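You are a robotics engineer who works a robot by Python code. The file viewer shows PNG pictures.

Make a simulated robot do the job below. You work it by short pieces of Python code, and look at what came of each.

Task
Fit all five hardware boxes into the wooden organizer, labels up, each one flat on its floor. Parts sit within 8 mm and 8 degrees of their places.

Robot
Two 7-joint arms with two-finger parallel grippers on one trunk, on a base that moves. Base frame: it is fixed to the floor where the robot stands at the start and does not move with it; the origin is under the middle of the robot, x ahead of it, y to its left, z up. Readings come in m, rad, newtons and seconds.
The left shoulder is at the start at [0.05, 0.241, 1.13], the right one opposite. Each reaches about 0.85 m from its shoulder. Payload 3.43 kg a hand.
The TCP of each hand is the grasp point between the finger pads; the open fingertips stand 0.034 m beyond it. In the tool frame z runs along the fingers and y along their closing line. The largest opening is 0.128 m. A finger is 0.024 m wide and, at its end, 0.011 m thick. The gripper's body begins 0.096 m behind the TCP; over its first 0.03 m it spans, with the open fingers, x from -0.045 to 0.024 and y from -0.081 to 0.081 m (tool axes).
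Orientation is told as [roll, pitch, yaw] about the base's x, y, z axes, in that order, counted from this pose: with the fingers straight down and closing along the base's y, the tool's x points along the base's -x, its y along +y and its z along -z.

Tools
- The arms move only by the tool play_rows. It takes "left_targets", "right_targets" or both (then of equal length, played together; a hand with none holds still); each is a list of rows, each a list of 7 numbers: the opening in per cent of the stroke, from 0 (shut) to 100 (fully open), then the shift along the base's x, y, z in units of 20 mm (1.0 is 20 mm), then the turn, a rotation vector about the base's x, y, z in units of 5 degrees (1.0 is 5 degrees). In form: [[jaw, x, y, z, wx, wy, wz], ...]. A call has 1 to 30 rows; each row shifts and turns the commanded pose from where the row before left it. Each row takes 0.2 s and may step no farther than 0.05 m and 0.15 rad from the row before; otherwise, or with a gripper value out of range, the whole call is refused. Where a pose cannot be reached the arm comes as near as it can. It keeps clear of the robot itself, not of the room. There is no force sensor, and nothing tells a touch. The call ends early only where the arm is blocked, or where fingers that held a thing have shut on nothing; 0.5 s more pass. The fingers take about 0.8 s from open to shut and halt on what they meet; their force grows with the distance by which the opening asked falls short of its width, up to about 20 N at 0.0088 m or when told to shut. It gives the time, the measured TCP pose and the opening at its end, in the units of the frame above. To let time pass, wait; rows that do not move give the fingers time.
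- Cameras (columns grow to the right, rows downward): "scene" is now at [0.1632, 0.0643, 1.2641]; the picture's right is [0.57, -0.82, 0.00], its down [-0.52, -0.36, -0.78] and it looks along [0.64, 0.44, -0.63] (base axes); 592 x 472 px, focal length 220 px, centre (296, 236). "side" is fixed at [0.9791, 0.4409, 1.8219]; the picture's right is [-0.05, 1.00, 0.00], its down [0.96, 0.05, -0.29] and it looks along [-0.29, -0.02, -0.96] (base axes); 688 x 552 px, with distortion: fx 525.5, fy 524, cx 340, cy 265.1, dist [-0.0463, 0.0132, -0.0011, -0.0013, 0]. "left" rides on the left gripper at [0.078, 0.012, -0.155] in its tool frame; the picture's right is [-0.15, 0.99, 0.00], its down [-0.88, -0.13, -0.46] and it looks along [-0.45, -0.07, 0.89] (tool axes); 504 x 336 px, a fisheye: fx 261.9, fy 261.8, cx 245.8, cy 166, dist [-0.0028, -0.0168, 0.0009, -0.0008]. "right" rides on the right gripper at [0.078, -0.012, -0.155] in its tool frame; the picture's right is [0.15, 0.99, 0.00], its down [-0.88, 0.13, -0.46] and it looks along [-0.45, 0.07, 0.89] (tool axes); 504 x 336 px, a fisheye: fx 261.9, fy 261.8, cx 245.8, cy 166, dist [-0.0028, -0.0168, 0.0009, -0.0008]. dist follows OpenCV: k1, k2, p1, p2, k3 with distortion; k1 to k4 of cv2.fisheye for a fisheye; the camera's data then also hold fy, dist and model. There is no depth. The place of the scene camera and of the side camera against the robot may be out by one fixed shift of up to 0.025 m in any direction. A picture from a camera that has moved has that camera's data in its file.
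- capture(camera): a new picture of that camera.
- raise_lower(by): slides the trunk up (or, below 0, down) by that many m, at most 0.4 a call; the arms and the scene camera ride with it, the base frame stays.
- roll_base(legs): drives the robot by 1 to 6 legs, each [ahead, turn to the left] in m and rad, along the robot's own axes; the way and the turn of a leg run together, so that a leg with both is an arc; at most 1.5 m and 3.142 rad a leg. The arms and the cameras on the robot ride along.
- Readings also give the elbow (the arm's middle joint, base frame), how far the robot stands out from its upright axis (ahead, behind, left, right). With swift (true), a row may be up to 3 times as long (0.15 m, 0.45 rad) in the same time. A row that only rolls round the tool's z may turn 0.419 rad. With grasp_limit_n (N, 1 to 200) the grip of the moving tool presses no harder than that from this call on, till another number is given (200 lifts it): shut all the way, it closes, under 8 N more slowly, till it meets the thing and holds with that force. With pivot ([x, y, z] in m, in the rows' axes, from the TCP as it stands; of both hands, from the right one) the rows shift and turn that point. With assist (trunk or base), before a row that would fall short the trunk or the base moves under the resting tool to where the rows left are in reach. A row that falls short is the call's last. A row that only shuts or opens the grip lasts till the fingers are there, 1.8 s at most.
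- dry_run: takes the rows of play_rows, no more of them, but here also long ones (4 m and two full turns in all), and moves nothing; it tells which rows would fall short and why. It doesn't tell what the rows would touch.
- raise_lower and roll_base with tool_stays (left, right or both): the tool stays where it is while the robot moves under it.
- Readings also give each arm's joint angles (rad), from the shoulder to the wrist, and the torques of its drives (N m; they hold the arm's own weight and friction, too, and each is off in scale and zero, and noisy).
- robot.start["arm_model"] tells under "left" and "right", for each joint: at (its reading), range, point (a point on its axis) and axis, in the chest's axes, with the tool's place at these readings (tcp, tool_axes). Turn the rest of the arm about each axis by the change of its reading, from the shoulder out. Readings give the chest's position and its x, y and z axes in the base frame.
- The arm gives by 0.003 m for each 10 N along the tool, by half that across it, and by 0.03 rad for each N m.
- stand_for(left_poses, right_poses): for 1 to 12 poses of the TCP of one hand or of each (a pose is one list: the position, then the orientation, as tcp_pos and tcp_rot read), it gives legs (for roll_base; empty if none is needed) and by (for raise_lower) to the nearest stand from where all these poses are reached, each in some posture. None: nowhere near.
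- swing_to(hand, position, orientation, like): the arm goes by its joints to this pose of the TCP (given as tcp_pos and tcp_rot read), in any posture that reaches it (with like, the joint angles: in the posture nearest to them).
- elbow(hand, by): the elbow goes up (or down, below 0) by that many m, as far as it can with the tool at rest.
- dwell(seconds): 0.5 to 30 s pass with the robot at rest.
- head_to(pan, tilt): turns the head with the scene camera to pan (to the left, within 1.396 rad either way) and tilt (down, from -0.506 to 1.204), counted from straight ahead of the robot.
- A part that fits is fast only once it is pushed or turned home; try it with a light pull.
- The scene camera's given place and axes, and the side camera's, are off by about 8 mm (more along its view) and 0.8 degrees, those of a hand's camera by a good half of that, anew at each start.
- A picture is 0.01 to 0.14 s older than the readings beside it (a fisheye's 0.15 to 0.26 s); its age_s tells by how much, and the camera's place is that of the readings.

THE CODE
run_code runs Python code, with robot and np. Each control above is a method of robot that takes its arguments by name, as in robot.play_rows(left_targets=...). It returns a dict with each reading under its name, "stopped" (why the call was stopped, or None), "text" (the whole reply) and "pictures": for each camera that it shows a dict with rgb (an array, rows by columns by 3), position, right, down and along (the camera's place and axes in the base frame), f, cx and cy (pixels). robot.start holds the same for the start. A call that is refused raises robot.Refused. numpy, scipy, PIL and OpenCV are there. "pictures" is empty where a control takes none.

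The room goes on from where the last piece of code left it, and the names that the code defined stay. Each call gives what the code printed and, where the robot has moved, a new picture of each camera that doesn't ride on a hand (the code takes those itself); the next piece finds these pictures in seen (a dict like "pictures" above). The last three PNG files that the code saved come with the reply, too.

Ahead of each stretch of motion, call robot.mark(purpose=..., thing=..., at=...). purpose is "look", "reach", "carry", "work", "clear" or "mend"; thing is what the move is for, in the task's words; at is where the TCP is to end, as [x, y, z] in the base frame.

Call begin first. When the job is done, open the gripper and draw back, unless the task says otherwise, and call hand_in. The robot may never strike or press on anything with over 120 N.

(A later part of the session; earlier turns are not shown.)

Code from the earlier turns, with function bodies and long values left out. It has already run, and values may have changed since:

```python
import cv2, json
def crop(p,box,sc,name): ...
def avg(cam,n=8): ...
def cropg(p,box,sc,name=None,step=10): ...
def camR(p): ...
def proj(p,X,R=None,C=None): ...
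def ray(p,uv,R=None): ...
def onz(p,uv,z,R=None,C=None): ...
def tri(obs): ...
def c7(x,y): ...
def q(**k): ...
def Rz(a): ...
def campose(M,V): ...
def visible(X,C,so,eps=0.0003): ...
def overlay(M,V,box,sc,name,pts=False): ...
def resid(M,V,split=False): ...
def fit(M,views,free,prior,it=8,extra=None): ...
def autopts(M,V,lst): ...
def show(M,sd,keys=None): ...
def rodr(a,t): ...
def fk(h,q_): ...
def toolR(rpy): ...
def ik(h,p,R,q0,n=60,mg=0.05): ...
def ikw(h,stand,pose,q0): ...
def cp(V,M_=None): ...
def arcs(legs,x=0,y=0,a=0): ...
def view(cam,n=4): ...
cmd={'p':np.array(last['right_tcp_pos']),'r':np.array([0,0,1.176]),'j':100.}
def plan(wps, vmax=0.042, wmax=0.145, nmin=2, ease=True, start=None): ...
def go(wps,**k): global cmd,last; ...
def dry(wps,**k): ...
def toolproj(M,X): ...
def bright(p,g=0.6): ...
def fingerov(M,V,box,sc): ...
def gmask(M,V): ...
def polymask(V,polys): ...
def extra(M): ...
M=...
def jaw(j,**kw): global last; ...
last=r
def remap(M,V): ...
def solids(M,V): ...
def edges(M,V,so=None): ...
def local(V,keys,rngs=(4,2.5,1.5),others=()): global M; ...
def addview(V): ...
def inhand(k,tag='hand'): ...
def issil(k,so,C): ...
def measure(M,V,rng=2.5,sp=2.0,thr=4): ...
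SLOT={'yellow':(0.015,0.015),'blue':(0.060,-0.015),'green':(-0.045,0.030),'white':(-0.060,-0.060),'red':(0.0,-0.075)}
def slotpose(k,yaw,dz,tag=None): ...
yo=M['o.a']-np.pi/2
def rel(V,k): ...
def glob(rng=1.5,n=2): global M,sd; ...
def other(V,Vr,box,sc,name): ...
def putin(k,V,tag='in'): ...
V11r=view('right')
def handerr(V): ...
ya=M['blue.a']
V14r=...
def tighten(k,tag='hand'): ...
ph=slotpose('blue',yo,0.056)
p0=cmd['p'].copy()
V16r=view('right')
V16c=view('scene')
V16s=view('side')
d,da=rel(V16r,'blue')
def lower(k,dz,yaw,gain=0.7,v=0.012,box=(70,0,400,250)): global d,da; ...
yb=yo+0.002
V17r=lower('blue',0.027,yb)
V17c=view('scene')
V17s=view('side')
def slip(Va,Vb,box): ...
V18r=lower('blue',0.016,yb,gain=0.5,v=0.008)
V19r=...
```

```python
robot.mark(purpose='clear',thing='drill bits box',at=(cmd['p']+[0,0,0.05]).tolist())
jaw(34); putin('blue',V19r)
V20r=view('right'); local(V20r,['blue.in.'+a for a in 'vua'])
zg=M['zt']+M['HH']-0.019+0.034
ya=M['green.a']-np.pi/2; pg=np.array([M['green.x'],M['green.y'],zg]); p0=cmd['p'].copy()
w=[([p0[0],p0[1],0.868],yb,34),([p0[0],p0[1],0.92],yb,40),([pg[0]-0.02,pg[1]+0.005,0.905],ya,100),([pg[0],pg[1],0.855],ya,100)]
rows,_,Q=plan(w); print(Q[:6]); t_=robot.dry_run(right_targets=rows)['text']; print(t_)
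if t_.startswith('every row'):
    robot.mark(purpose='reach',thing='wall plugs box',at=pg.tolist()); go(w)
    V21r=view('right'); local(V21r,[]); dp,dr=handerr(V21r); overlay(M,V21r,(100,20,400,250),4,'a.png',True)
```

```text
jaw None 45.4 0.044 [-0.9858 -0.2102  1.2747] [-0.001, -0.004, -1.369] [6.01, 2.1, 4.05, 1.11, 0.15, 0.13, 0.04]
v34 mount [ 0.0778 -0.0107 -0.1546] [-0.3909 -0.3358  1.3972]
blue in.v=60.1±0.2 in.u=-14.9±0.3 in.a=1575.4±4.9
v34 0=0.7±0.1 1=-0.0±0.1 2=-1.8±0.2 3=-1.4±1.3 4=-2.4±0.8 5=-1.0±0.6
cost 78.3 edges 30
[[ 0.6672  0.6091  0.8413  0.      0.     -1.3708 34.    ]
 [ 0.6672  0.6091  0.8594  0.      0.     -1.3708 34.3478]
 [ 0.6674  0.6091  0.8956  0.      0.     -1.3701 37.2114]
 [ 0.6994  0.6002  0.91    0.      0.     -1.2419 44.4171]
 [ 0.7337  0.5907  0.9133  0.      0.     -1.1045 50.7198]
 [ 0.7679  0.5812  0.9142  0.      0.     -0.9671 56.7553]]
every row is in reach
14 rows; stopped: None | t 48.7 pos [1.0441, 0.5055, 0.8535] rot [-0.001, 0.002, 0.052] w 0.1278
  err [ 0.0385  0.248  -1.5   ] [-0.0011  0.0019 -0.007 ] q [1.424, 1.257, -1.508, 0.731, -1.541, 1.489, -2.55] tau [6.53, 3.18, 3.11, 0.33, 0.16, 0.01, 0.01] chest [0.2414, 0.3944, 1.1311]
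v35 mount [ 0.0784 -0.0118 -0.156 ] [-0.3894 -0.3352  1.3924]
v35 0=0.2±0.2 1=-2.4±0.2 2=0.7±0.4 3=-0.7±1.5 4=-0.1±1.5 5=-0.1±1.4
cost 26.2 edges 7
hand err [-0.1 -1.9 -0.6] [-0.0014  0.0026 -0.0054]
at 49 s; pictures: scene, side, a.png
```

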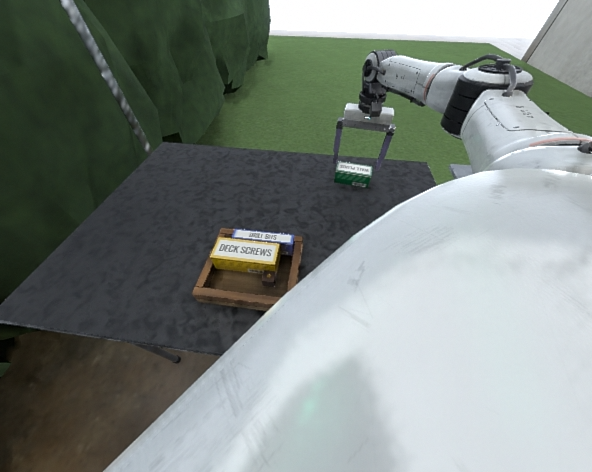

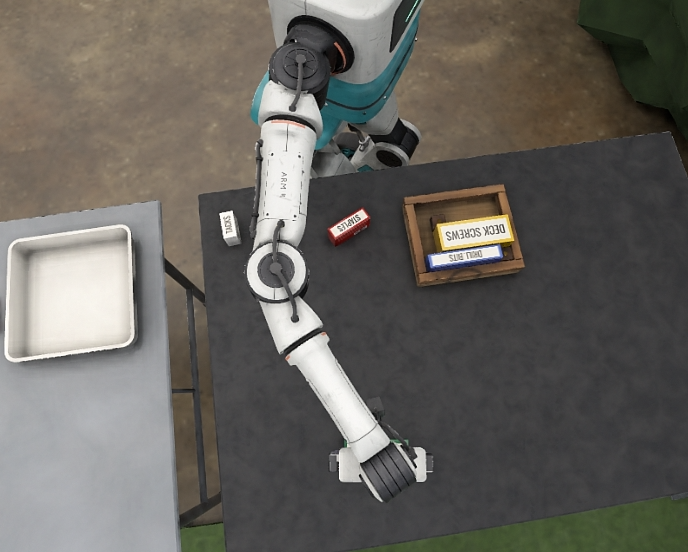

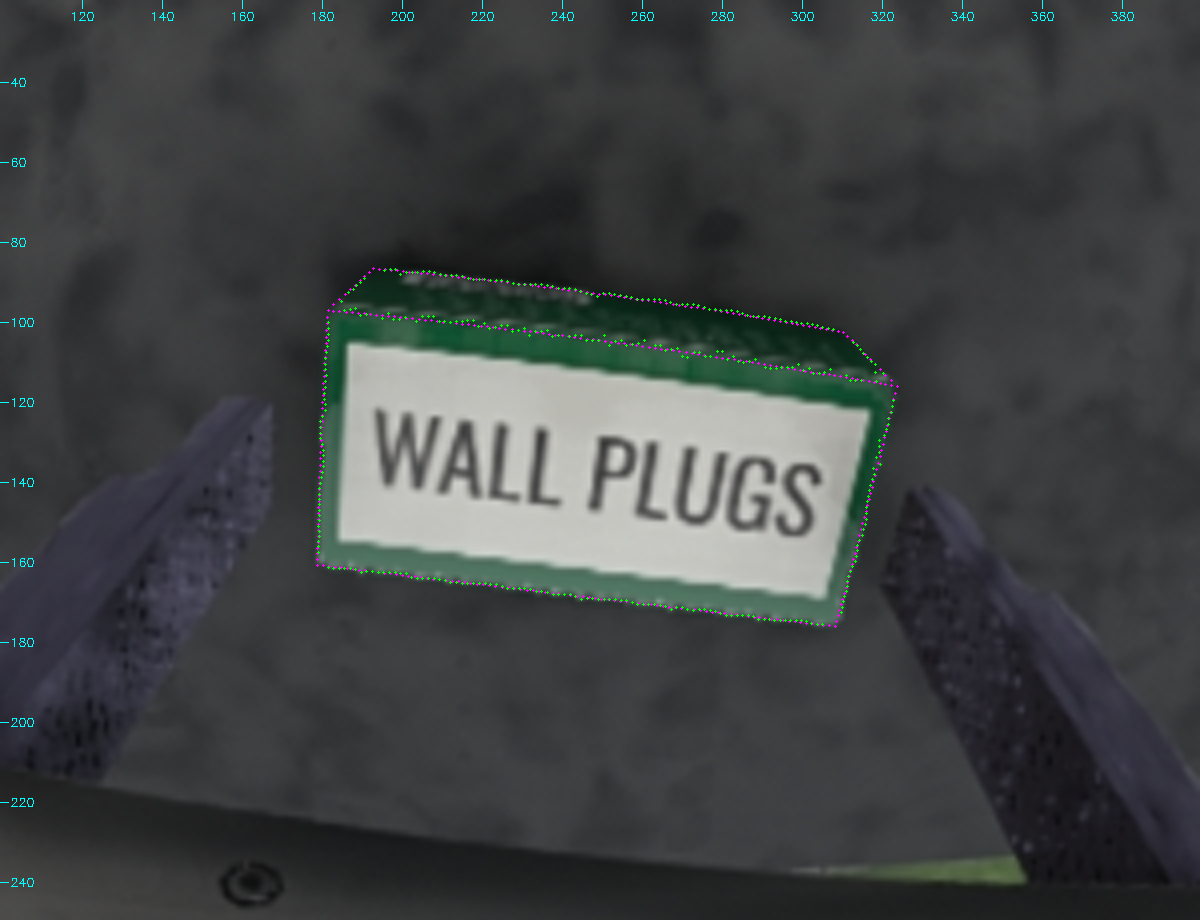

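```python
pq=pg-0.8*dp
go([(pq,ya+0.003,100)],vmax=0.012)
V22r=view('right'); local(V22r,[]); dp,dr=handerr(V22r); overlay(M,V22r,(100,20,400,250),3,'a.png',True)
if np.linalg.norm(dp)<0.0035 and abs(last['right_tcp_pos'][2]-pq[2])<0.003 and len(V22r['meas'])>=3:
    jaw(0); inhand('green'); tighten('green'); V23r=view('right'); local(V23r,[f'green.hand.{i}' for i in range(6)]); overlay(M,V23r,(100,20,400,250),4,'b.png',True)
```

```text
5 rows; stopped: None | t 49.9 pos [1.0441, 0.5067, 0.8224] rot [0.0, -0.001, 0.061] w 0.1278
  err [-0.0499 -0.0855 -0.4332] [ 0.0001 -0.001  -0.001 ] q [1.342, 1.23, -1.51, 0.695, -1.499, 1.414, -2.573] tau [6.82, 4.86, 2.93, 0.08, 0.16, 0.04, 0.01] chest [0.2414, 0.3946, 1.1311]
v36 mount [ 0.0786 -0.0122 -0.156 ] [-0.3882 -0.3344  1.395 ]
v36 0=1.3±0.2 1=-1.7±0.1 2=0.6±0.3 3=-0.2±1.5 4=-0.4±1.5 5=-0.0±1.4
cost 21.0 edges 7
hand err [ 0.7 -1.8  0.3] [ 0.0003  0.0002 -0.0004]
jaw None 51.0 0.1157 [-0.0499 -0.0855 -0.1332] [0.002, -0.001, 0.061] [6.78, 4.31, 2.83, -0.07, 0.12, 0.12, -0.01]
[ 0.0002 -0.0015  0.0399  3.1416  0.     -1.5738]
v37 mount [ 0.0787 -0.0121 -0.1559] [-0.3878 -0.3354  1.3948]
green hand.0=0.2±0.2 hand.1=-0.1±0.2 hand.2=40.2±0.2 hand.3=3142.8±3.8 hand.4=-0.1±3.5 hand.5=-1575.8±3.5
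v37 0=0.0±0.7 1=0.0±0.7 2=-0.0±0.7 3=0.0±1.5 4=-0.0±1.5 5=-0.0±1.5
cost 18.2 edges 7
at 51 s; pictures: scene, side, a.png, b.png
```

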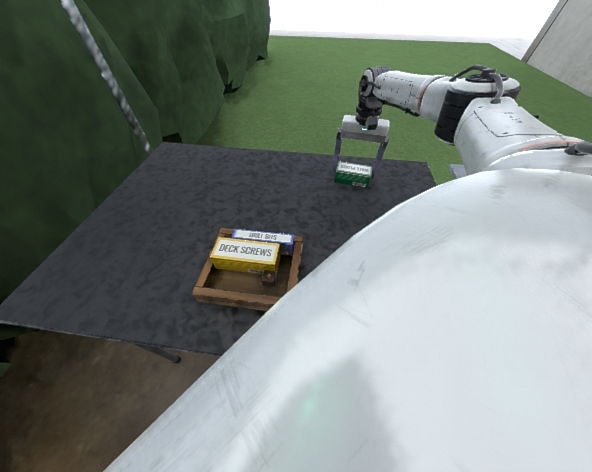

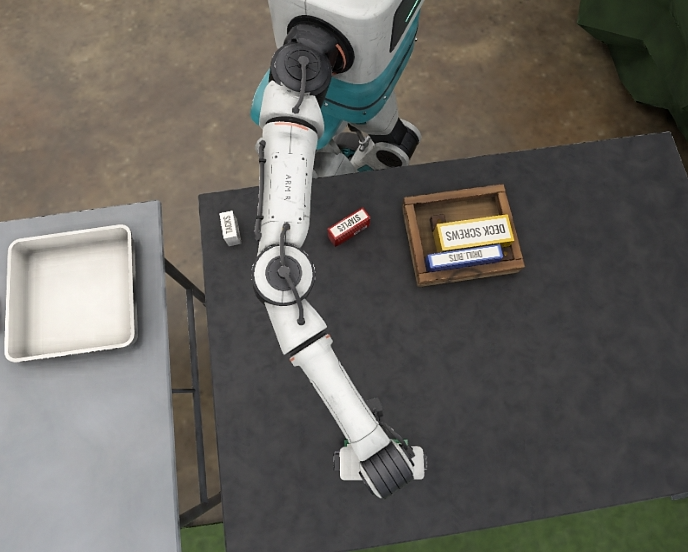

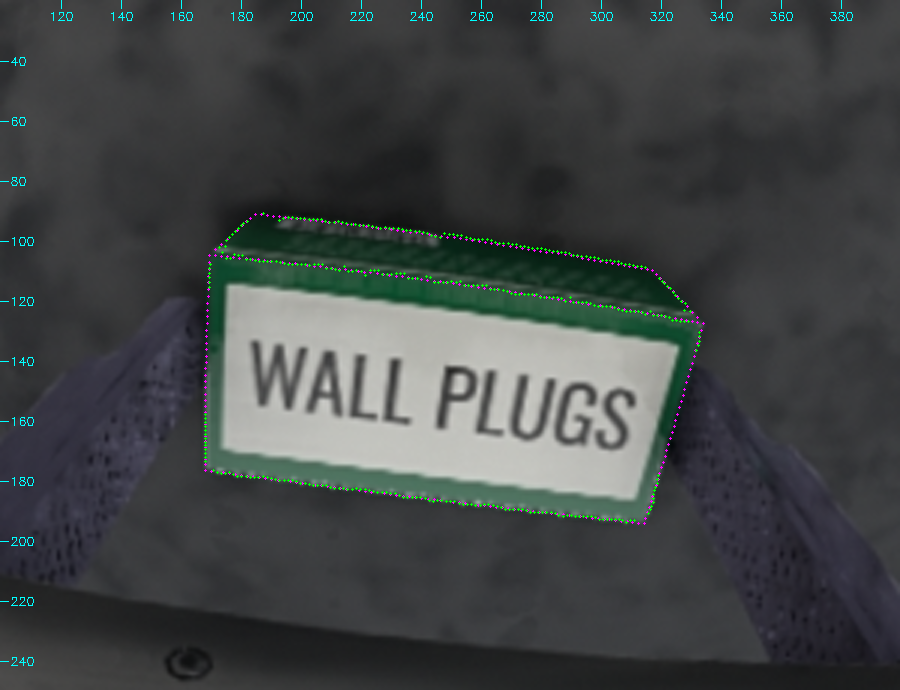

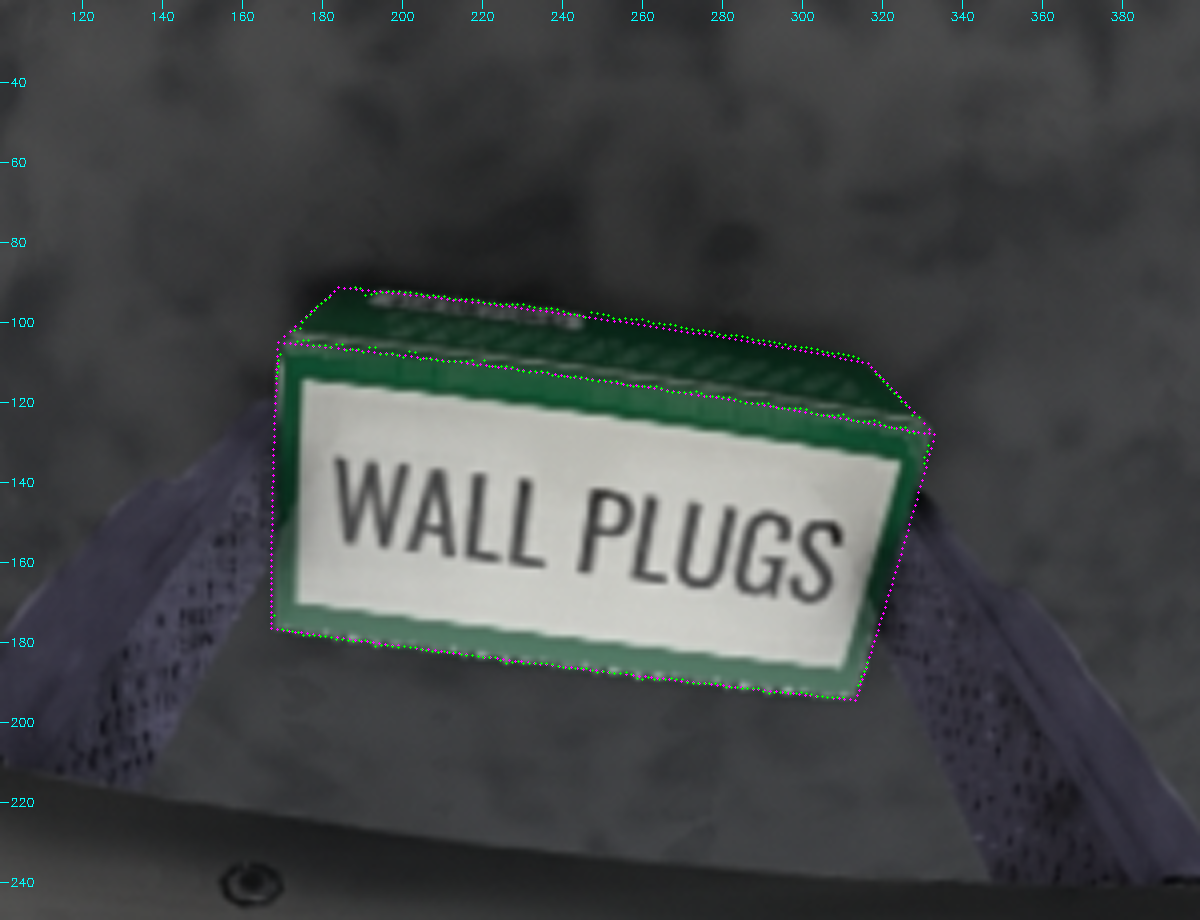

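```python
SLOT['green']=(-0.0465,0.030); yg=M['o.a']
ph=slotpose('green',yg,0.057); p0=cmd['p'].copy(); print(ph)
robot.mark(purpose='carry',thing='wall plugs box',at=slotpose('green',yg,0).tolist())
w=[([p0[0]-0.005,p0[1],0.92],ya,0),([0.78,0.61,0.935],(ya+yg)/2,0),([ph[0],ph[1],0.935],yg,0),(ph,yg,0)]
print(plan(w,vmax=0.04)[2][-7:,:3])
go(w,vmax=0.04)
V24r=view('right'); slip(V23r,V24r,(180,125,315,180)); Vc=view('scene'); Vs=view('side')
local(V24r,[f'green.hand.{i}' for i in range(6)],others=[V23r]); d,da=rel(V24r,'green'); handerr(V24r)
overlay(M,V24r,(70,0,400,250),4,'a.png',True); other(Vc,V24r,(170,180,330,320),7,'b.png'); other(Vs,V24r,(380,165,550,305),6,'c.png')
```

```text
[0.5425 0.6897 0.901 ]
[[0.7177 0.6305 0.9346]
 [0.6809 0.6432 0.9349]
 [0.6439 0.6557 0.9348]
 [0.6071 0.6681 0.9327]
 [0.5707 0.6803 0.9261]
 [0.5475 0.6881 0.9135]
 [0.5425 0.6897 0.901 ]]
17 rows; stopped: None | t 54.8 pos [0.5445, 0.6911, 0.8999] rot [0.003, -0.005, 0.198] w 0.1157
  err [ 1.9538  1.3606 -1.1135] [ 0.0039 -0.0043 -0.0004] q [1.545, 0.785, -1.517, 2.066, -1.574, 1.611, -0.881] tau [8.73, 1.17, 4.47, 0.47, 0.14, -0.02, 0.02] chest [0.2409, 0.3952, 1.1291]
v38 mount [ 0.0777 -0.012  -0.156 ] [-0.3874 -0.3354  1.3971]
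slip px [0 0] 0.954
green hand.0=0.3±0.1 hand.1=0.0±0.1 hand.2=40.4±0.2 hand.3=3143.3±3.7 hand.4=-1.0±3.2 hand.5=-1573.7±2.9
v38 0=0.9±0.2 1=-1.2±0.2 2=0.5±0.3 3=-2.4±1.1 4=-0.7±1.4 5=-1.8±0.9
cost 108.8 edges 30
green offset v,u,z mm [ 2.85 -0.29 56.33] dyaw -0.0056 tilt [-0.0027  0.001   1.    ]
[[-15.2, -29.4, 56.5], [-14.5, 88.4, 56.3], [-72.1, 88.8, 56.2], [-72.8, -29.0, 56.3]]
hand err [ 2.7  0.2 -0.5] [ 0.0015 -0.0035 -0.0028]
at 55 s; pictures: scene, side, a.png, b.png, c.png
```

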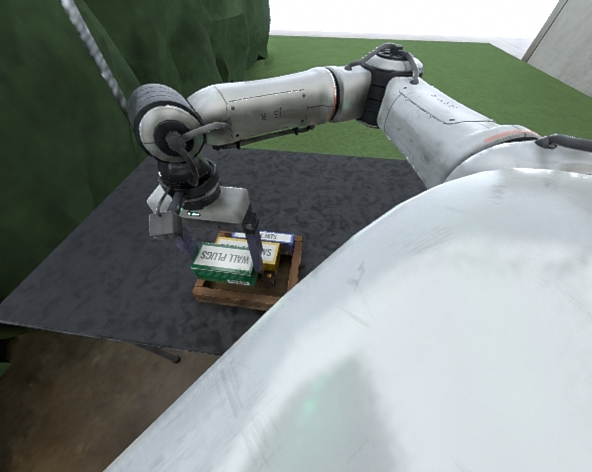

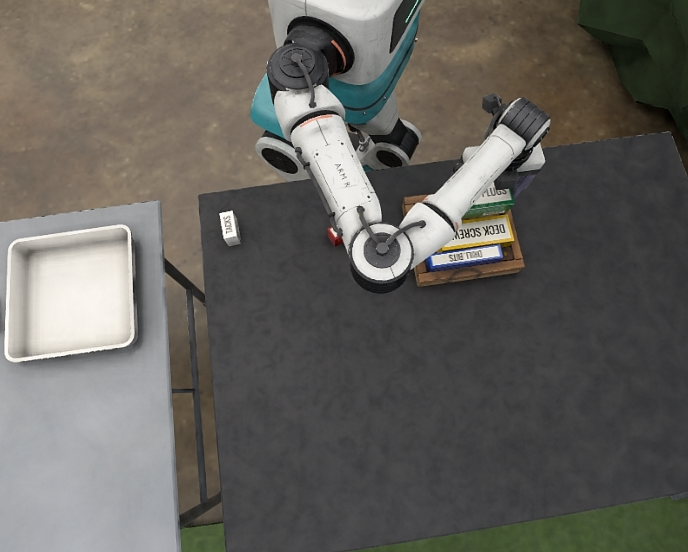

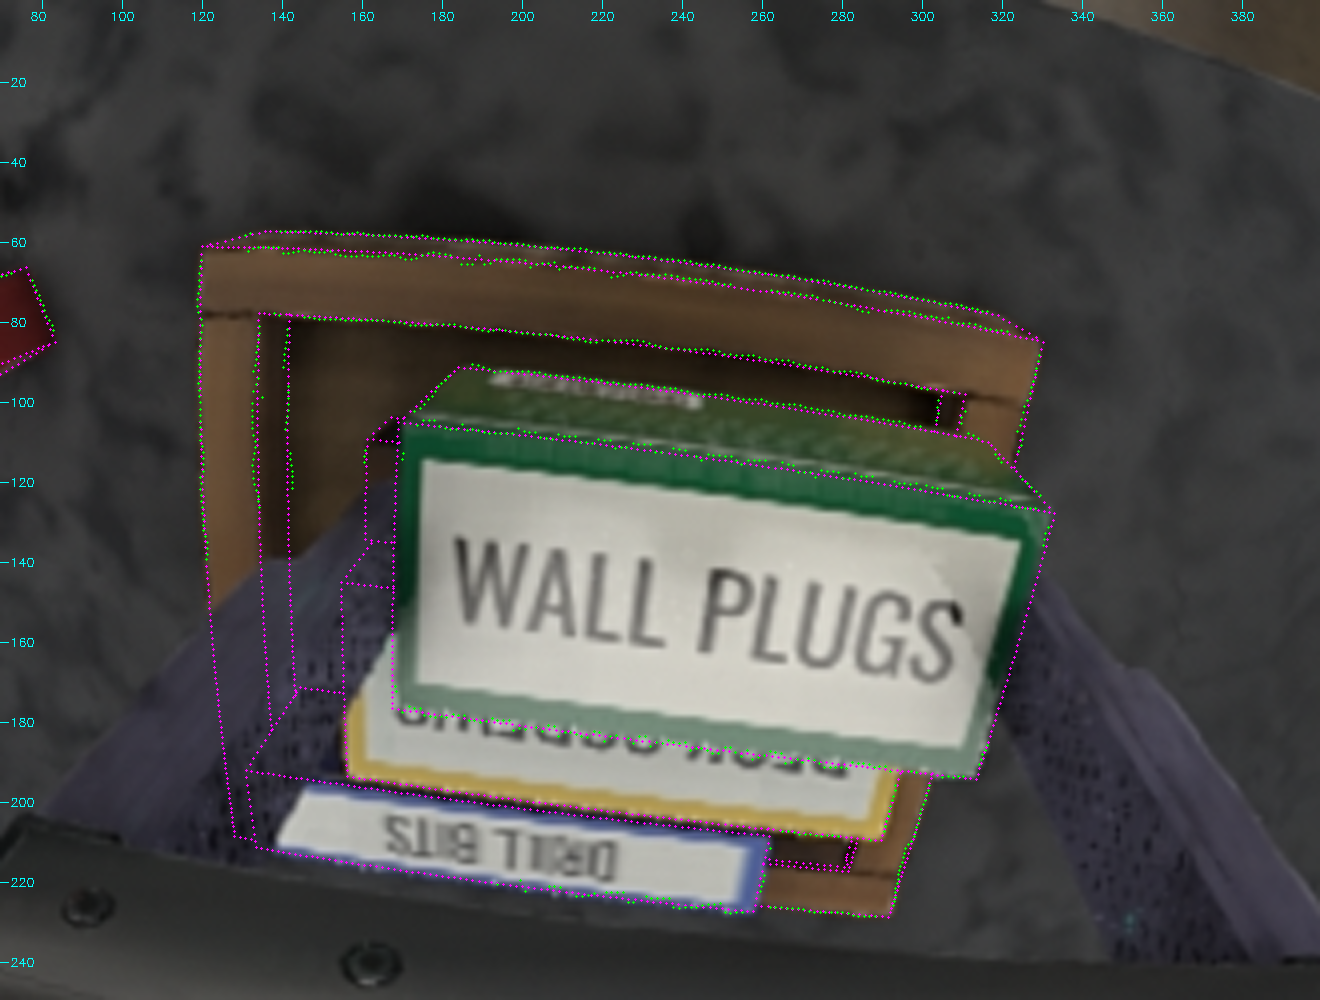

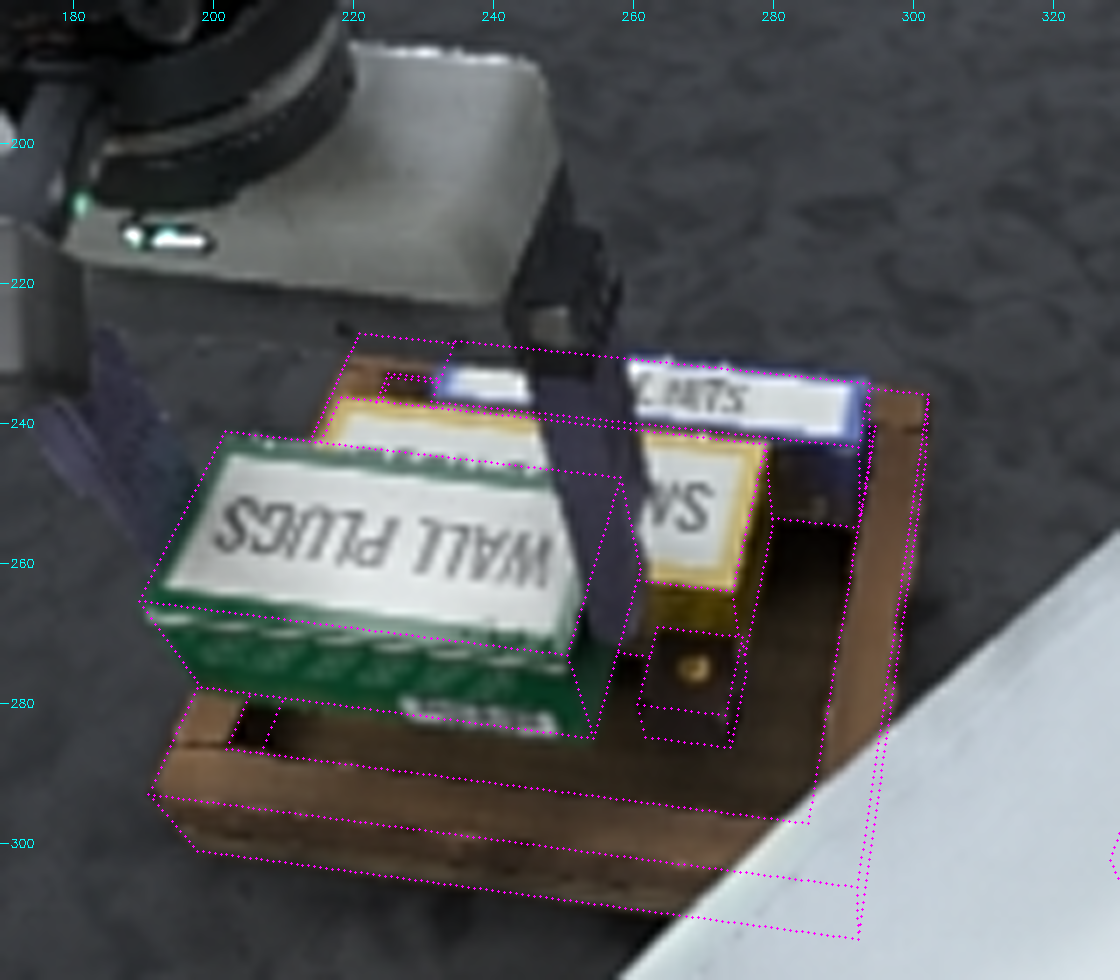

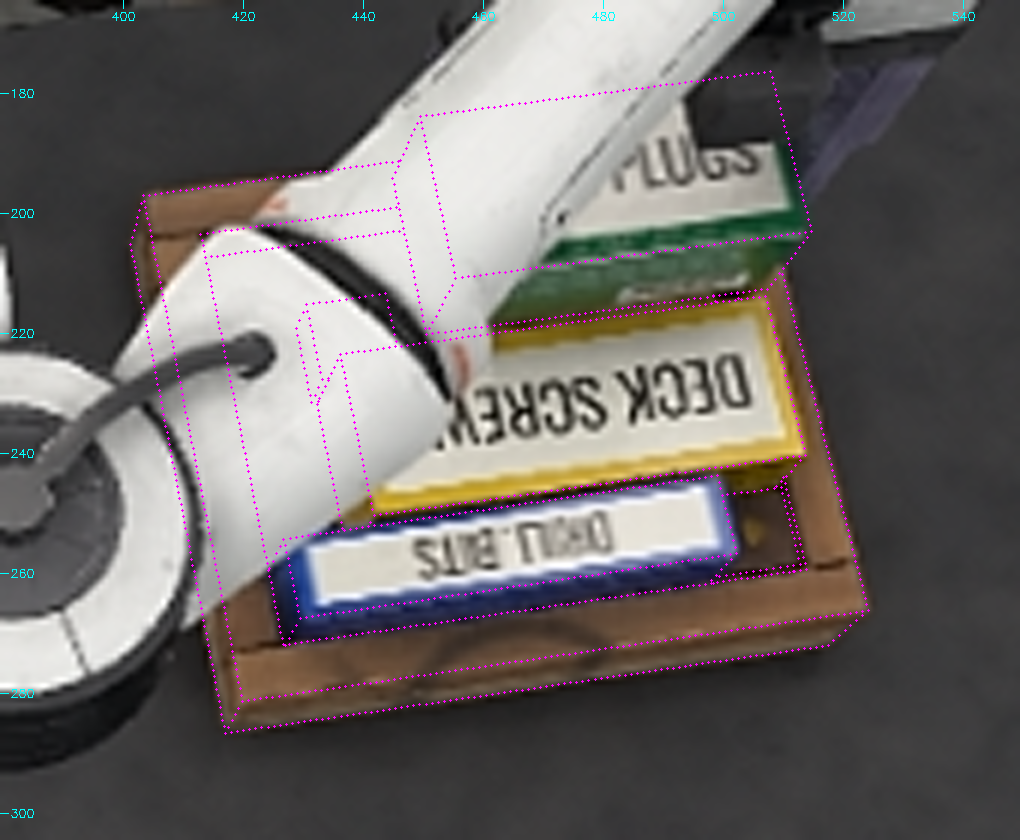

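```python
yg2=yg+0.004; pt=cmd['p']-d
go([(pt+[0,0,0.055],yg2,0),(pt+[0,0,0.052],yg2,0),(pt+[0,0,0.042],yg2,0)],vmax=0.006)
V25r=view('right'); local(V25r,[]); SLOT['green']=(-0.0454,0.030); d,da=rel(V25r,'green'); handerr(V25r); overlay(M,V25r,(70,0,400,250),4,'a.png',True)
if slip(V24r,V25r,(180,125,315,180))==0 and abs(d[2]-0.042)<0.002:
    V26r=lower('green',0.027,yg2,gain=0.8,v=0.009)
```

```text
5 rows; stopped: None | t 56.0 pos [0.5403, 0.6887, 0.8863] rot [0.002, -0.004, 0.203] w 0.1157
  err [ 0.6083 -0.7629 -0.387 ] [ 0.0028 -0.0035  0.0006] q [1.518, 0.78, -1.532, 2.073, -1.607, 1.59, -0.878] tau [8.82, 1.12, 4.51, 0.73, 0.17, -0.02, -0.01] chest [0.2409, 0.3951, 1.1292]
v41 mount [ 0.0771 -0.0108 -0.1544] [-0.3894 -0.3342  1.3945]
v41 0=0.1±0.2 1=-0.2±0.2 2=1.1±0.3 3=-1.6±1.2 4=-0.1±1.4 5=-0.7±0.8
cost 67.2 edges 27
green offset v,u,z mm [-3.16  0.17 42.59] dyaw 0.0019 tilt [-0.0016  0.0003  1.    ]
[[-19.6, -28.7, 42.7], [-19.9, 89.1, 42.6], [-77.5, 89.0, 42.5], [-77.3, -28.8, 42.6]]
hand err [ 0.8 -0.1  0.1] [ 0.0019 -0.0023  0.0008]
slip px [0 0] 0.999
4 rows; stopped: None | t 57.3 pos [0.5413, 0.6902, 0.8709] rot [0.002, -0.004, 0.204] w 0.1157
  err [-0.8982  0.3733 -0.1977] [ 0.0028 -0.0035  0.0016] q [1.487, 0.784, -1.552, 2.066, -1.646, 1.564, -0.887] tau [8.62, 0.82, 4.58, 0.42, 0.18, 0.07, -0.02] chest [0.2408, 0.3952, 1.1292]
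v42 mount [ 0.0755 -0.0122 -0.1557] [-0.3916 -0.3356  1.3963]
v42 0=0.2±0.2 1=-1.0±0.2 2=-0.3±0.2 3=-1.2±1.2 4=-0.1±1.4 5=0.1±0.8
cost 72.0 edges 28
green offset v,u,z mm [-0.86 -0.03 26.5 ] dyaw 0.0027 tilt [-0.0027 -0.0006  1.    ]
[[-17.3, -28.9, 26.5], [-17.6, 89.0, 26.6], [-75.2, 88.8, 26.5], [-74.9, -29.0, 26.4]]
hand err [ 0.5 -0.3 -0.4] [ 0.003  -0.0032  0.0016]
{('t', 0): 0.69, ('t', 1): 0.5, ('t', 2): -1.12, ('v', 2): -0.19, ('t', 3): 1.12, ('v', 3): 0.12}
at 57 s; pictures: scene, side, a.png
```

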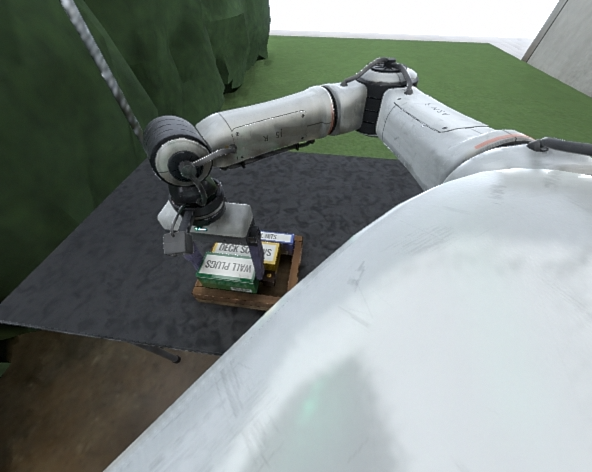

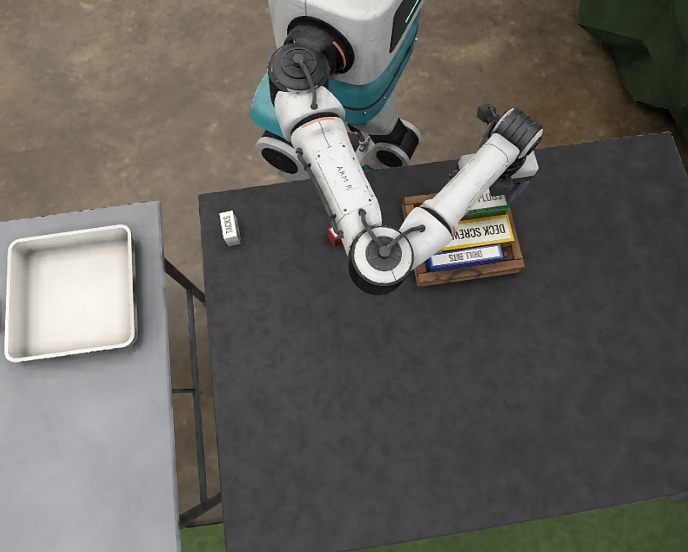

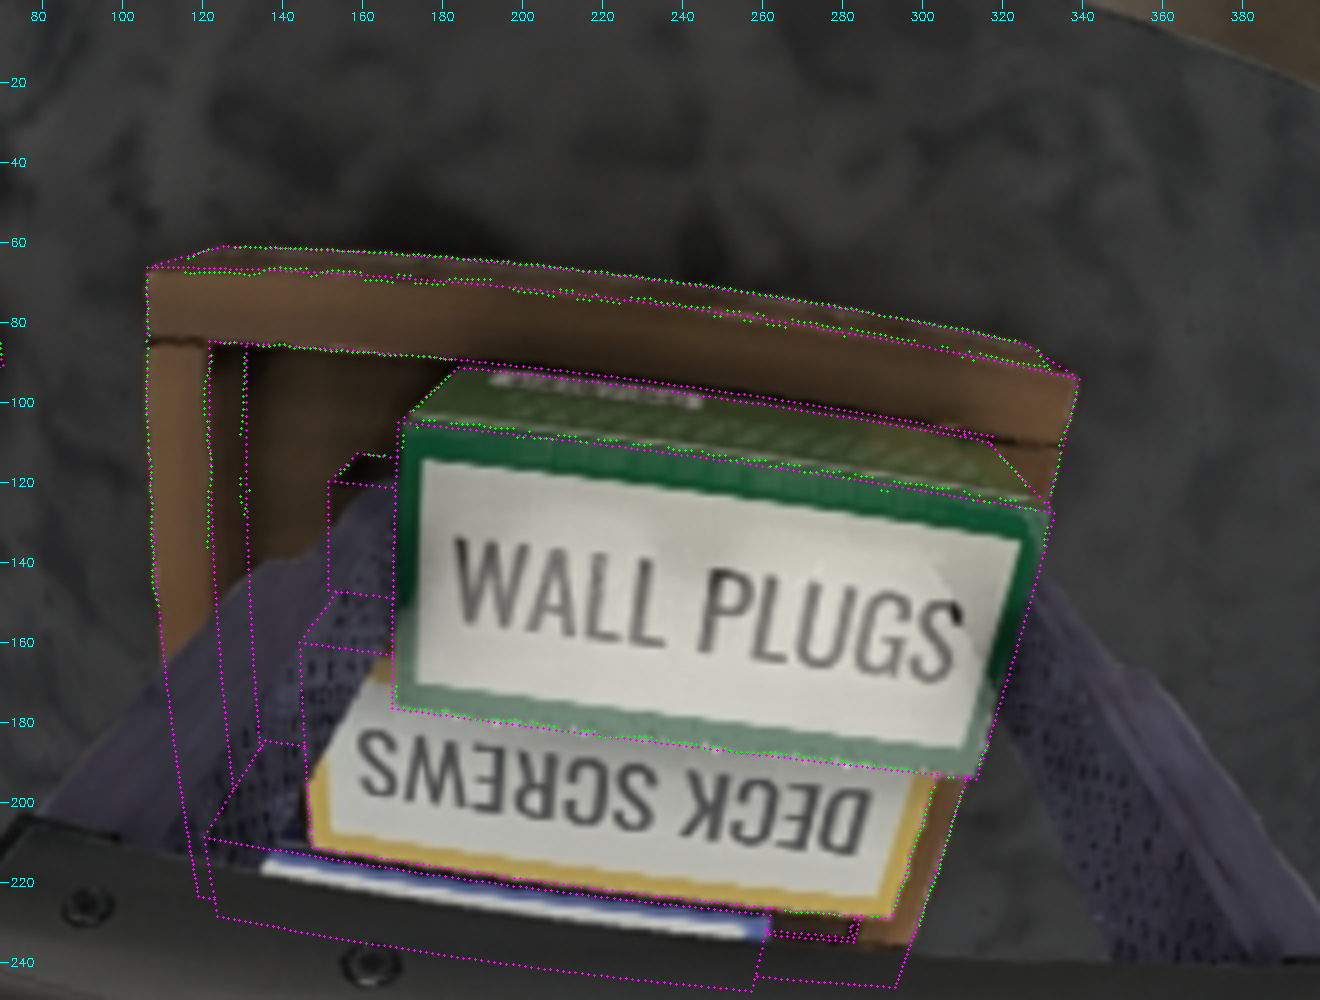

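```python
SLOT['green']=(-0.0446,0.0302); d,da=rel(V26r,'green'); pt=cmd['p']-d; yg3=yg2-0.002
go([(pt+[0,0,0.0255],yg3,0),(pt+[0,0,0.023],yg3,0),(pt+[0,0,0.016],yg3,0)],vmax=0.006)
V27r=view('right'); local(V27r,[]); SLOT['green']=(-0.045,0.0304); d,da=rel(V27r,'green'); handerr(V27r); overlay(M,V27r,(70,0,400,250),4,'a.png',True)
if slip(V26r,V27r,(180,125,315,180))==0 and abs(d[2]-0.016)<0.002:
    V28r=lower('green',0.0003,yg3,gain=0.6,v=0.009); slip(V26r,V28r,(180,125,315,180))
```

```text
green offset v,u,z mm [-1.66 -0.23 26.5 ] dyaw 0.0027 tilt [-0.0027 -0.0006  1.    ]
[[-17.3, -28.9, 26.5], [-17.6, 89.0, 26.6], [-75.2, 88.8, 26.5], [-74.9, -29.0, 26.4]]
4 rows; stopped: None | t 58.6 pos [0.5446, 0.6904, 0.8605] rot [0.001, -0.004, 0.204] w 0.1157
  err [ 0.8234  0.0199 -0.0992] [ 0.0018 -0.0037  0.0036] q [1.47, 0.784, -1.562, 2.056, -1.669, 1.548, -0.897] tau [8.4, 1.2, 4.53, 0.91, 0.1, -0.03, -0.02] chest [0.2408, 0.3951, 1.1292]
v43 mount [ 0.0774 -0.0107 -0.1563] [-0.391  -0.3361  1.3967]
v43 0=0.0±0.2 1=-0.3±0.2 2=-0.0±0.3 3=-0.7±1.3 4=-0.2±1.4 5=-0.9±0.8
cost 58.5 edges 25
green offset v,u,z mm [ 1.02  0.48 16.7 ] dyaw 0.0015 tilt [-0.0029  0.0001  1.    ]
[[-15.1, -28.0, 16.8], [-15.2, 89.8, 16.8], [-72.9, 89.7, 16.6], [-72.7, -28.1, 16.6]]
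hand err [0.9 0.6 0.3] [ 0.0023 -0.0035  0.0023]
slip px [0 0] 0.999
4 rows; stopped: None | t 59.5 pos [0.5435, 0.6899, 0.8444] rot [0.001, -0.002, 0.203] w 0.1157
  err [ 0.2658 -0.0781  0.1968] [ 0.0014 -0.0018  0.0026] q [1.438, 0.782, -1.581, 2.053, -1.705, 1.522, -0.895] tau [7.73, 1.05, 4.3, 0.72, 0.21, -0.24, -0.03] chest [0.2409, 0.3951, 1.1292]
v44 mount [ 0.0767 -0.0118 -0.1564] [-0.3894 -0.3361  1.394 ]
v44 0=-0.1±0.2 1=-0.7±0.2 2=1.6±0.3 3=-1.4±1.3 4=-0.4±1.4 5=-0.6±0.8
cost 66.7 edges 24
green offset v,u,z mm [-0.17 -0.79  2.21] dyaw 0.002 tilt [-0.0006  0.0018  1.    ]
[[-16.2, -29.2, 2.3], [-16.5, 88.6, 2.1], [-74.1, 88.5, 2.1], [-73.9, -29.3, 2.3]]
hand err [ 0.7 -0.4  2.2] [ 0.0002 -0.0016  0.0028]
{('t', 1): 0.5, ('t', 2): -0.94, ('v', 2): -1.0, ('t', 3): 1.19, ('v', 3): 0.12}
slip px [0 0] 0.995
at 60 s; pictures: scene, side, a.png
```

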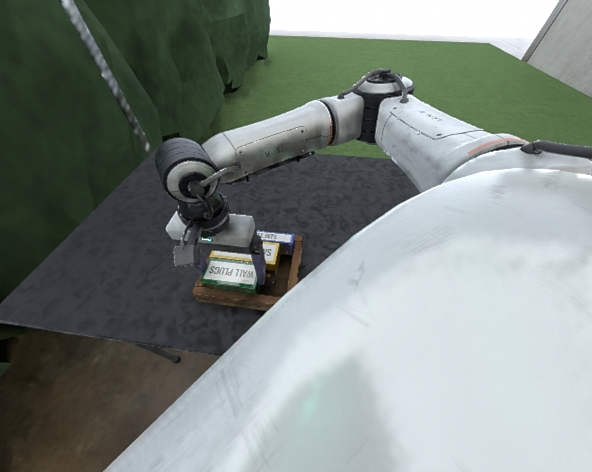

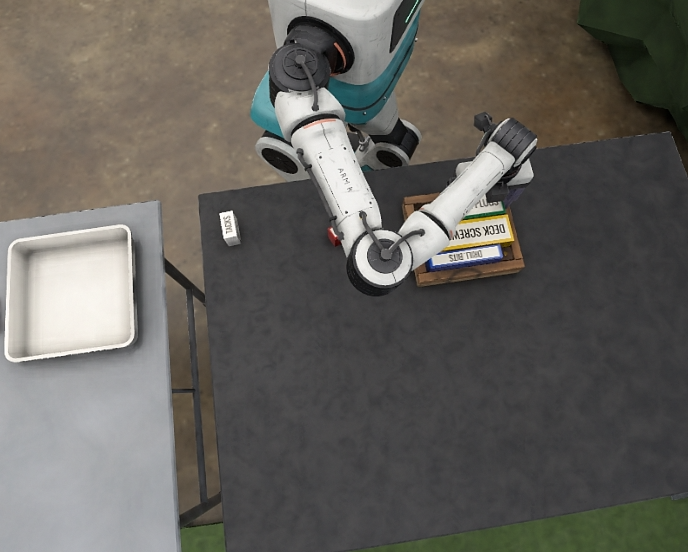

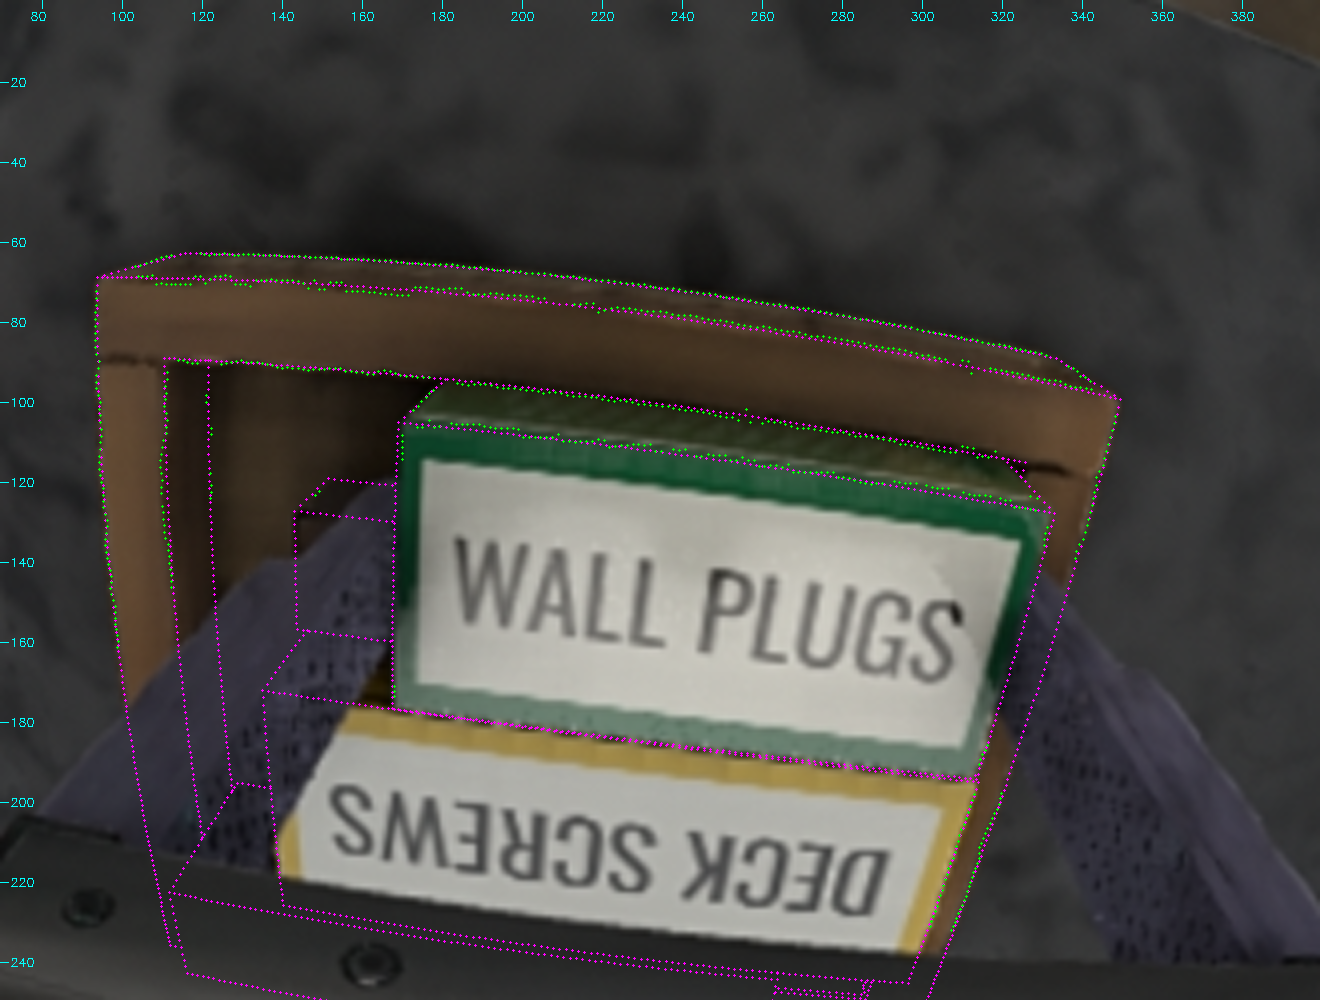

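```python
robot.mark(purpose='clear',thing='wall plugs box',at=[cmd['p'][0],cmd['p'][1],0.91])
jaw(100); putin('green',V28r)
go([([cmd['p'][0],cmd['p'][1],0.91],yg3,100)],vmax=0.03)
V29r=view('right'); local(V29r,[f'{k}.in.{a}' for a in 'vua' for k in('green','yellow','blue')]); overlay(M,V29r,(70,0,400,250),4,'a.png',True)
st=(0.241,0.395,0.2,1.13); q0=last['right_joint angles']
for k,p_ in {'W':[0.605,0.182,0.82,0,0,0.28],'Wup':[0.605,0.182,0.9,0,0,0.28],'OW':[0.547,0.599,0.84,0,0,-1.372],'R':[0.572,0.456,0.82,0,0,-0.934],'OR':[0.579,0.59,0.84,0,0,0.198]}.items():
    q_,e=ikw('right',st,p_,q0); print(k,np.round(q_,2),round(e,4))
```

```text
jaw None 60.3 0.128 [-1.0342 -0.6781 -0.3032] [0.001, -0.002, 0.204] [8.29, 0.8, 4.2, 1.16, 0.14, 0.08, 0.03]
4 rows; stopped: None | t 61.5 pos [0.5433, 0.6896, 0.9115] rot [0.001, -0.002, 0.204] w 0.128
  err [ 0.0658 -0.3781  1.5   ] [ 0.0014 -0.0018  0.0036] q [1.55, 0.782, -1.484, 2.063, -1.552, 1.641, -0.888] tau [8.62, 0.56, 4.24, -0.16, 0.19, 0.11, -0.02] chest [0.2408, 0.3951, 1.1292]
v45 mount [ 0.0777 -0.0107 -0.1549] [-0.3904 -0.337   1.3943]
green in.v=-46.1±0.4 in.u=29.3±0.3 in.a=1574.3±8.2
yellow in.v=14.3±0.3 in.u=16.2±0.3 in.a=1568.9±4.8
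blue in.v=59.5±0.6 in.u=-14.4±0.4 in.a=1602.5±12.2
v45 0=-0.1±0.2 1=0.0±0.3 2=-1.0±0.3 3=-0.1±1.2 4=-0.3±1.4 5=-0.8±0.9
cost 59.8 edges 31
W [ 1.35  1.28 -1.63  2.33 -1.8   1.42 -2.15] 0.0003
Wup [ 1.5   1.3  -1.47  2.37 -1.56  1.61 -2.15] 0.0001
OW [ 1.43 -0.2  -1.61  1.46 -1.71  1.54  0.09] 0.0
R [ 1.39  0.27 -1.64  1.94 -1.77  1.52 -0.33] 0.0002
OR [ 1.45 -0.15 -1.62  1.42 -1.69  1.52 -1.56] 0.0001
at 62 s; pictures: scene, side, a.png
```

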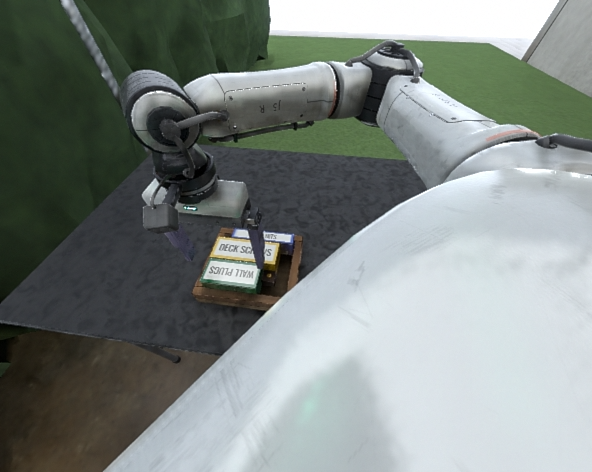

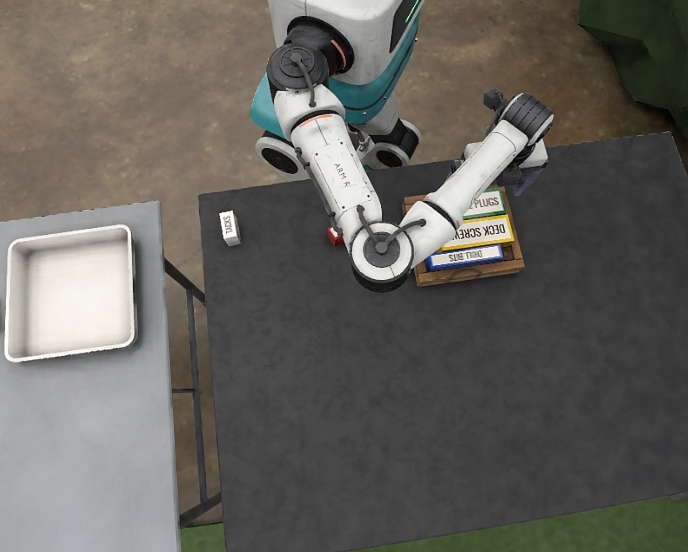

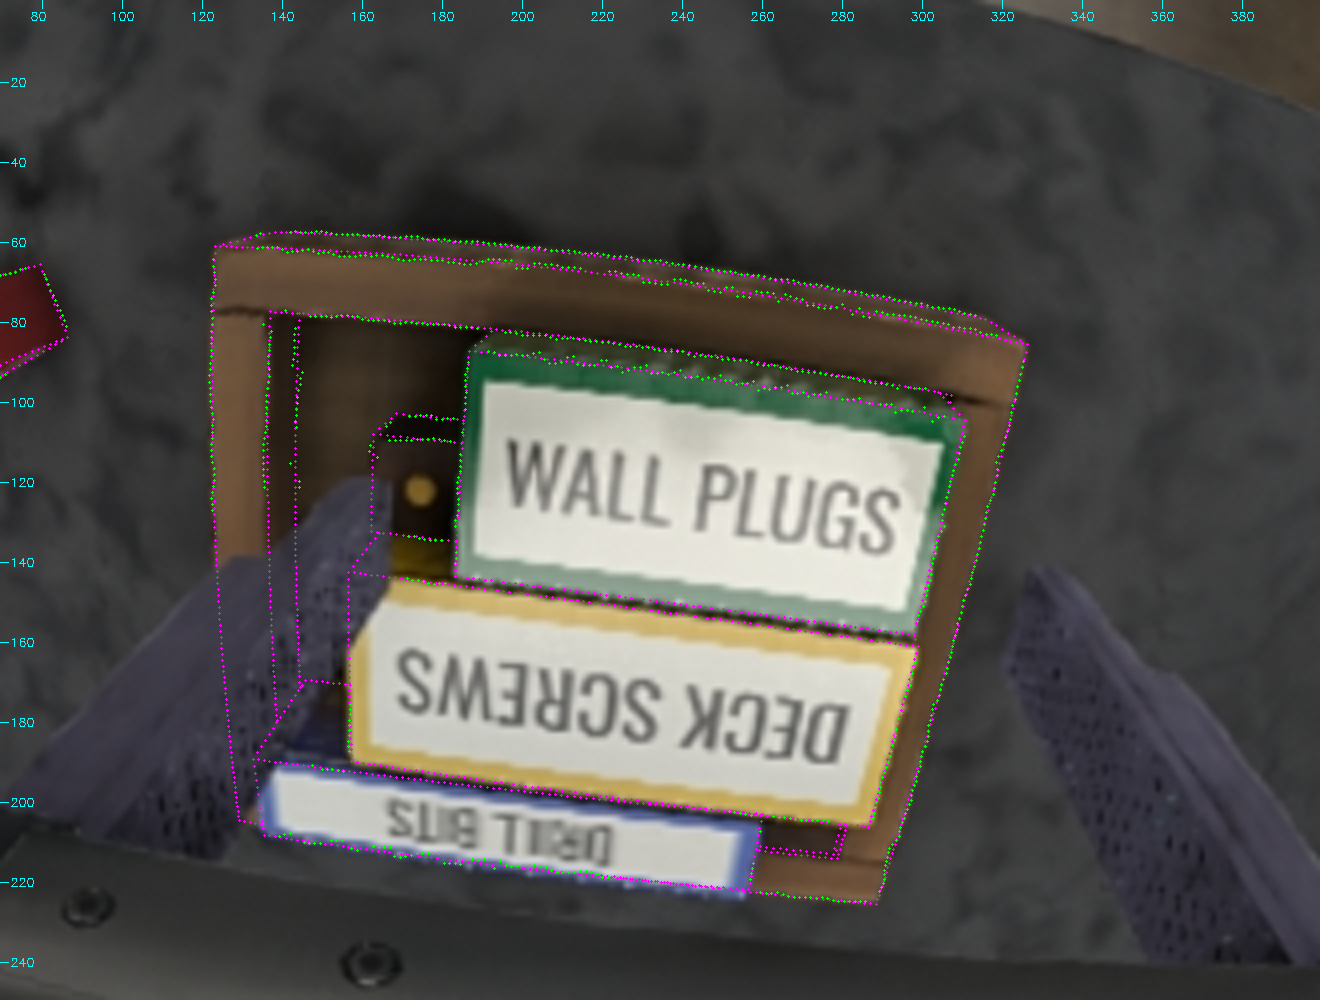

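```python
M.update({'blue.in.v':0.0601,'blue.in.u':-0.0149,'blue.in.a':1.572})
robot.mark(purpose='reach',thing='tacks box',at=[M['white.x'],M['white.y'],zg])
r=robot.roll_base(legs=[[0,-0.91]]); print(r['stopped'],r['right_tcp_pos'],r['right_tcp_rot']); ra=r
r=robot.head_to(pan=0.25,tilt=0.95); print(r['text']); last=r
cmd={'p':(np.array(r['right_tcp_pos'])+ra['right_tcp_pos'])/2,'r':np.array([0,0,r['right_tcp_rot'][2]-0.002]),'j':100.}
V30l=view('left'); V30c=view('scene'); V30r=view('right')
overlay(M,V30l,(0,0,504,336),2,'a.png'); overlay(M,V30c,(140,160,460,400),4,'b.png'); overlay(M,V30r,(0,0,504,336),2,'c.png')
ya=M['white.a']; pg=np.array([M['white.x'],M['white.y'],zg])
w=[([pg[0]+0.005,pg[1]+0.01,0.89],ya-0.1,70),([pg[0],pg[1],0.855],ya,65)]; dry(w)
```

```text
None [0.6589, 0.3333, 0.9112] [0.003, -0.002, -0.727]
time_s: 66.3
left_tcp_pos: [0.4811, 0.8583, 1.0634]
left_tcp_rot: [0.0, 0.001, 0.253]
left_width: 0.1279
left_joint angles: [-0.033, 2.061, 0.298, 1.957, 2.121, -1.602, 0.48]
left_joint torques: [6.1, 7.81, 8.06, -3.44, -0.02, -0.02, -0.07]
left_elbow: [0.1849, 0.9063, 1.2816]
right_tcp_pos: [0.6588, 0.3333, 0.9113]
right_tcp_rot: [0.003, -0.002, -0.727]
right_width: 0.128
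right_joint angles: [1.55, 0.782, -1.485, 2.063, -1.553, 1.641, -0.88]
right_joint torques: [8.46, 0.63, 4.44, 0.12, 0.17, 0.08, 0.03]
right_elbow: [0.6276, 0.0351, 1.1248]
trunk travel left (down, up): [-0.3, 0.101]
robot x, y, heading: [0.2423, 0.3943, 0.255]
stands out: [0.463, 0.28, 0.585, 0.506]
chest position: [0.2408, 0.3951, 1.1292]
chest axes: [[0.9682, 0.2501, 0.0], [-0.2501, 0.9682, 0.0], [0.0, 0.0, 1.0]]
head pan, tilt: [0.248, 0.949]
v46 mount [ 0.0763  0.0105 -0.1541] [-0.3507 -0.4054  1.6824]
v48 mount [ 0.0762 -0.0116 -0.1552] [-0.3899 -0.3374  1.3961]
9 every row is in reach
at 66 s; pictures: scene, side, a.png, b.png, c.png
```

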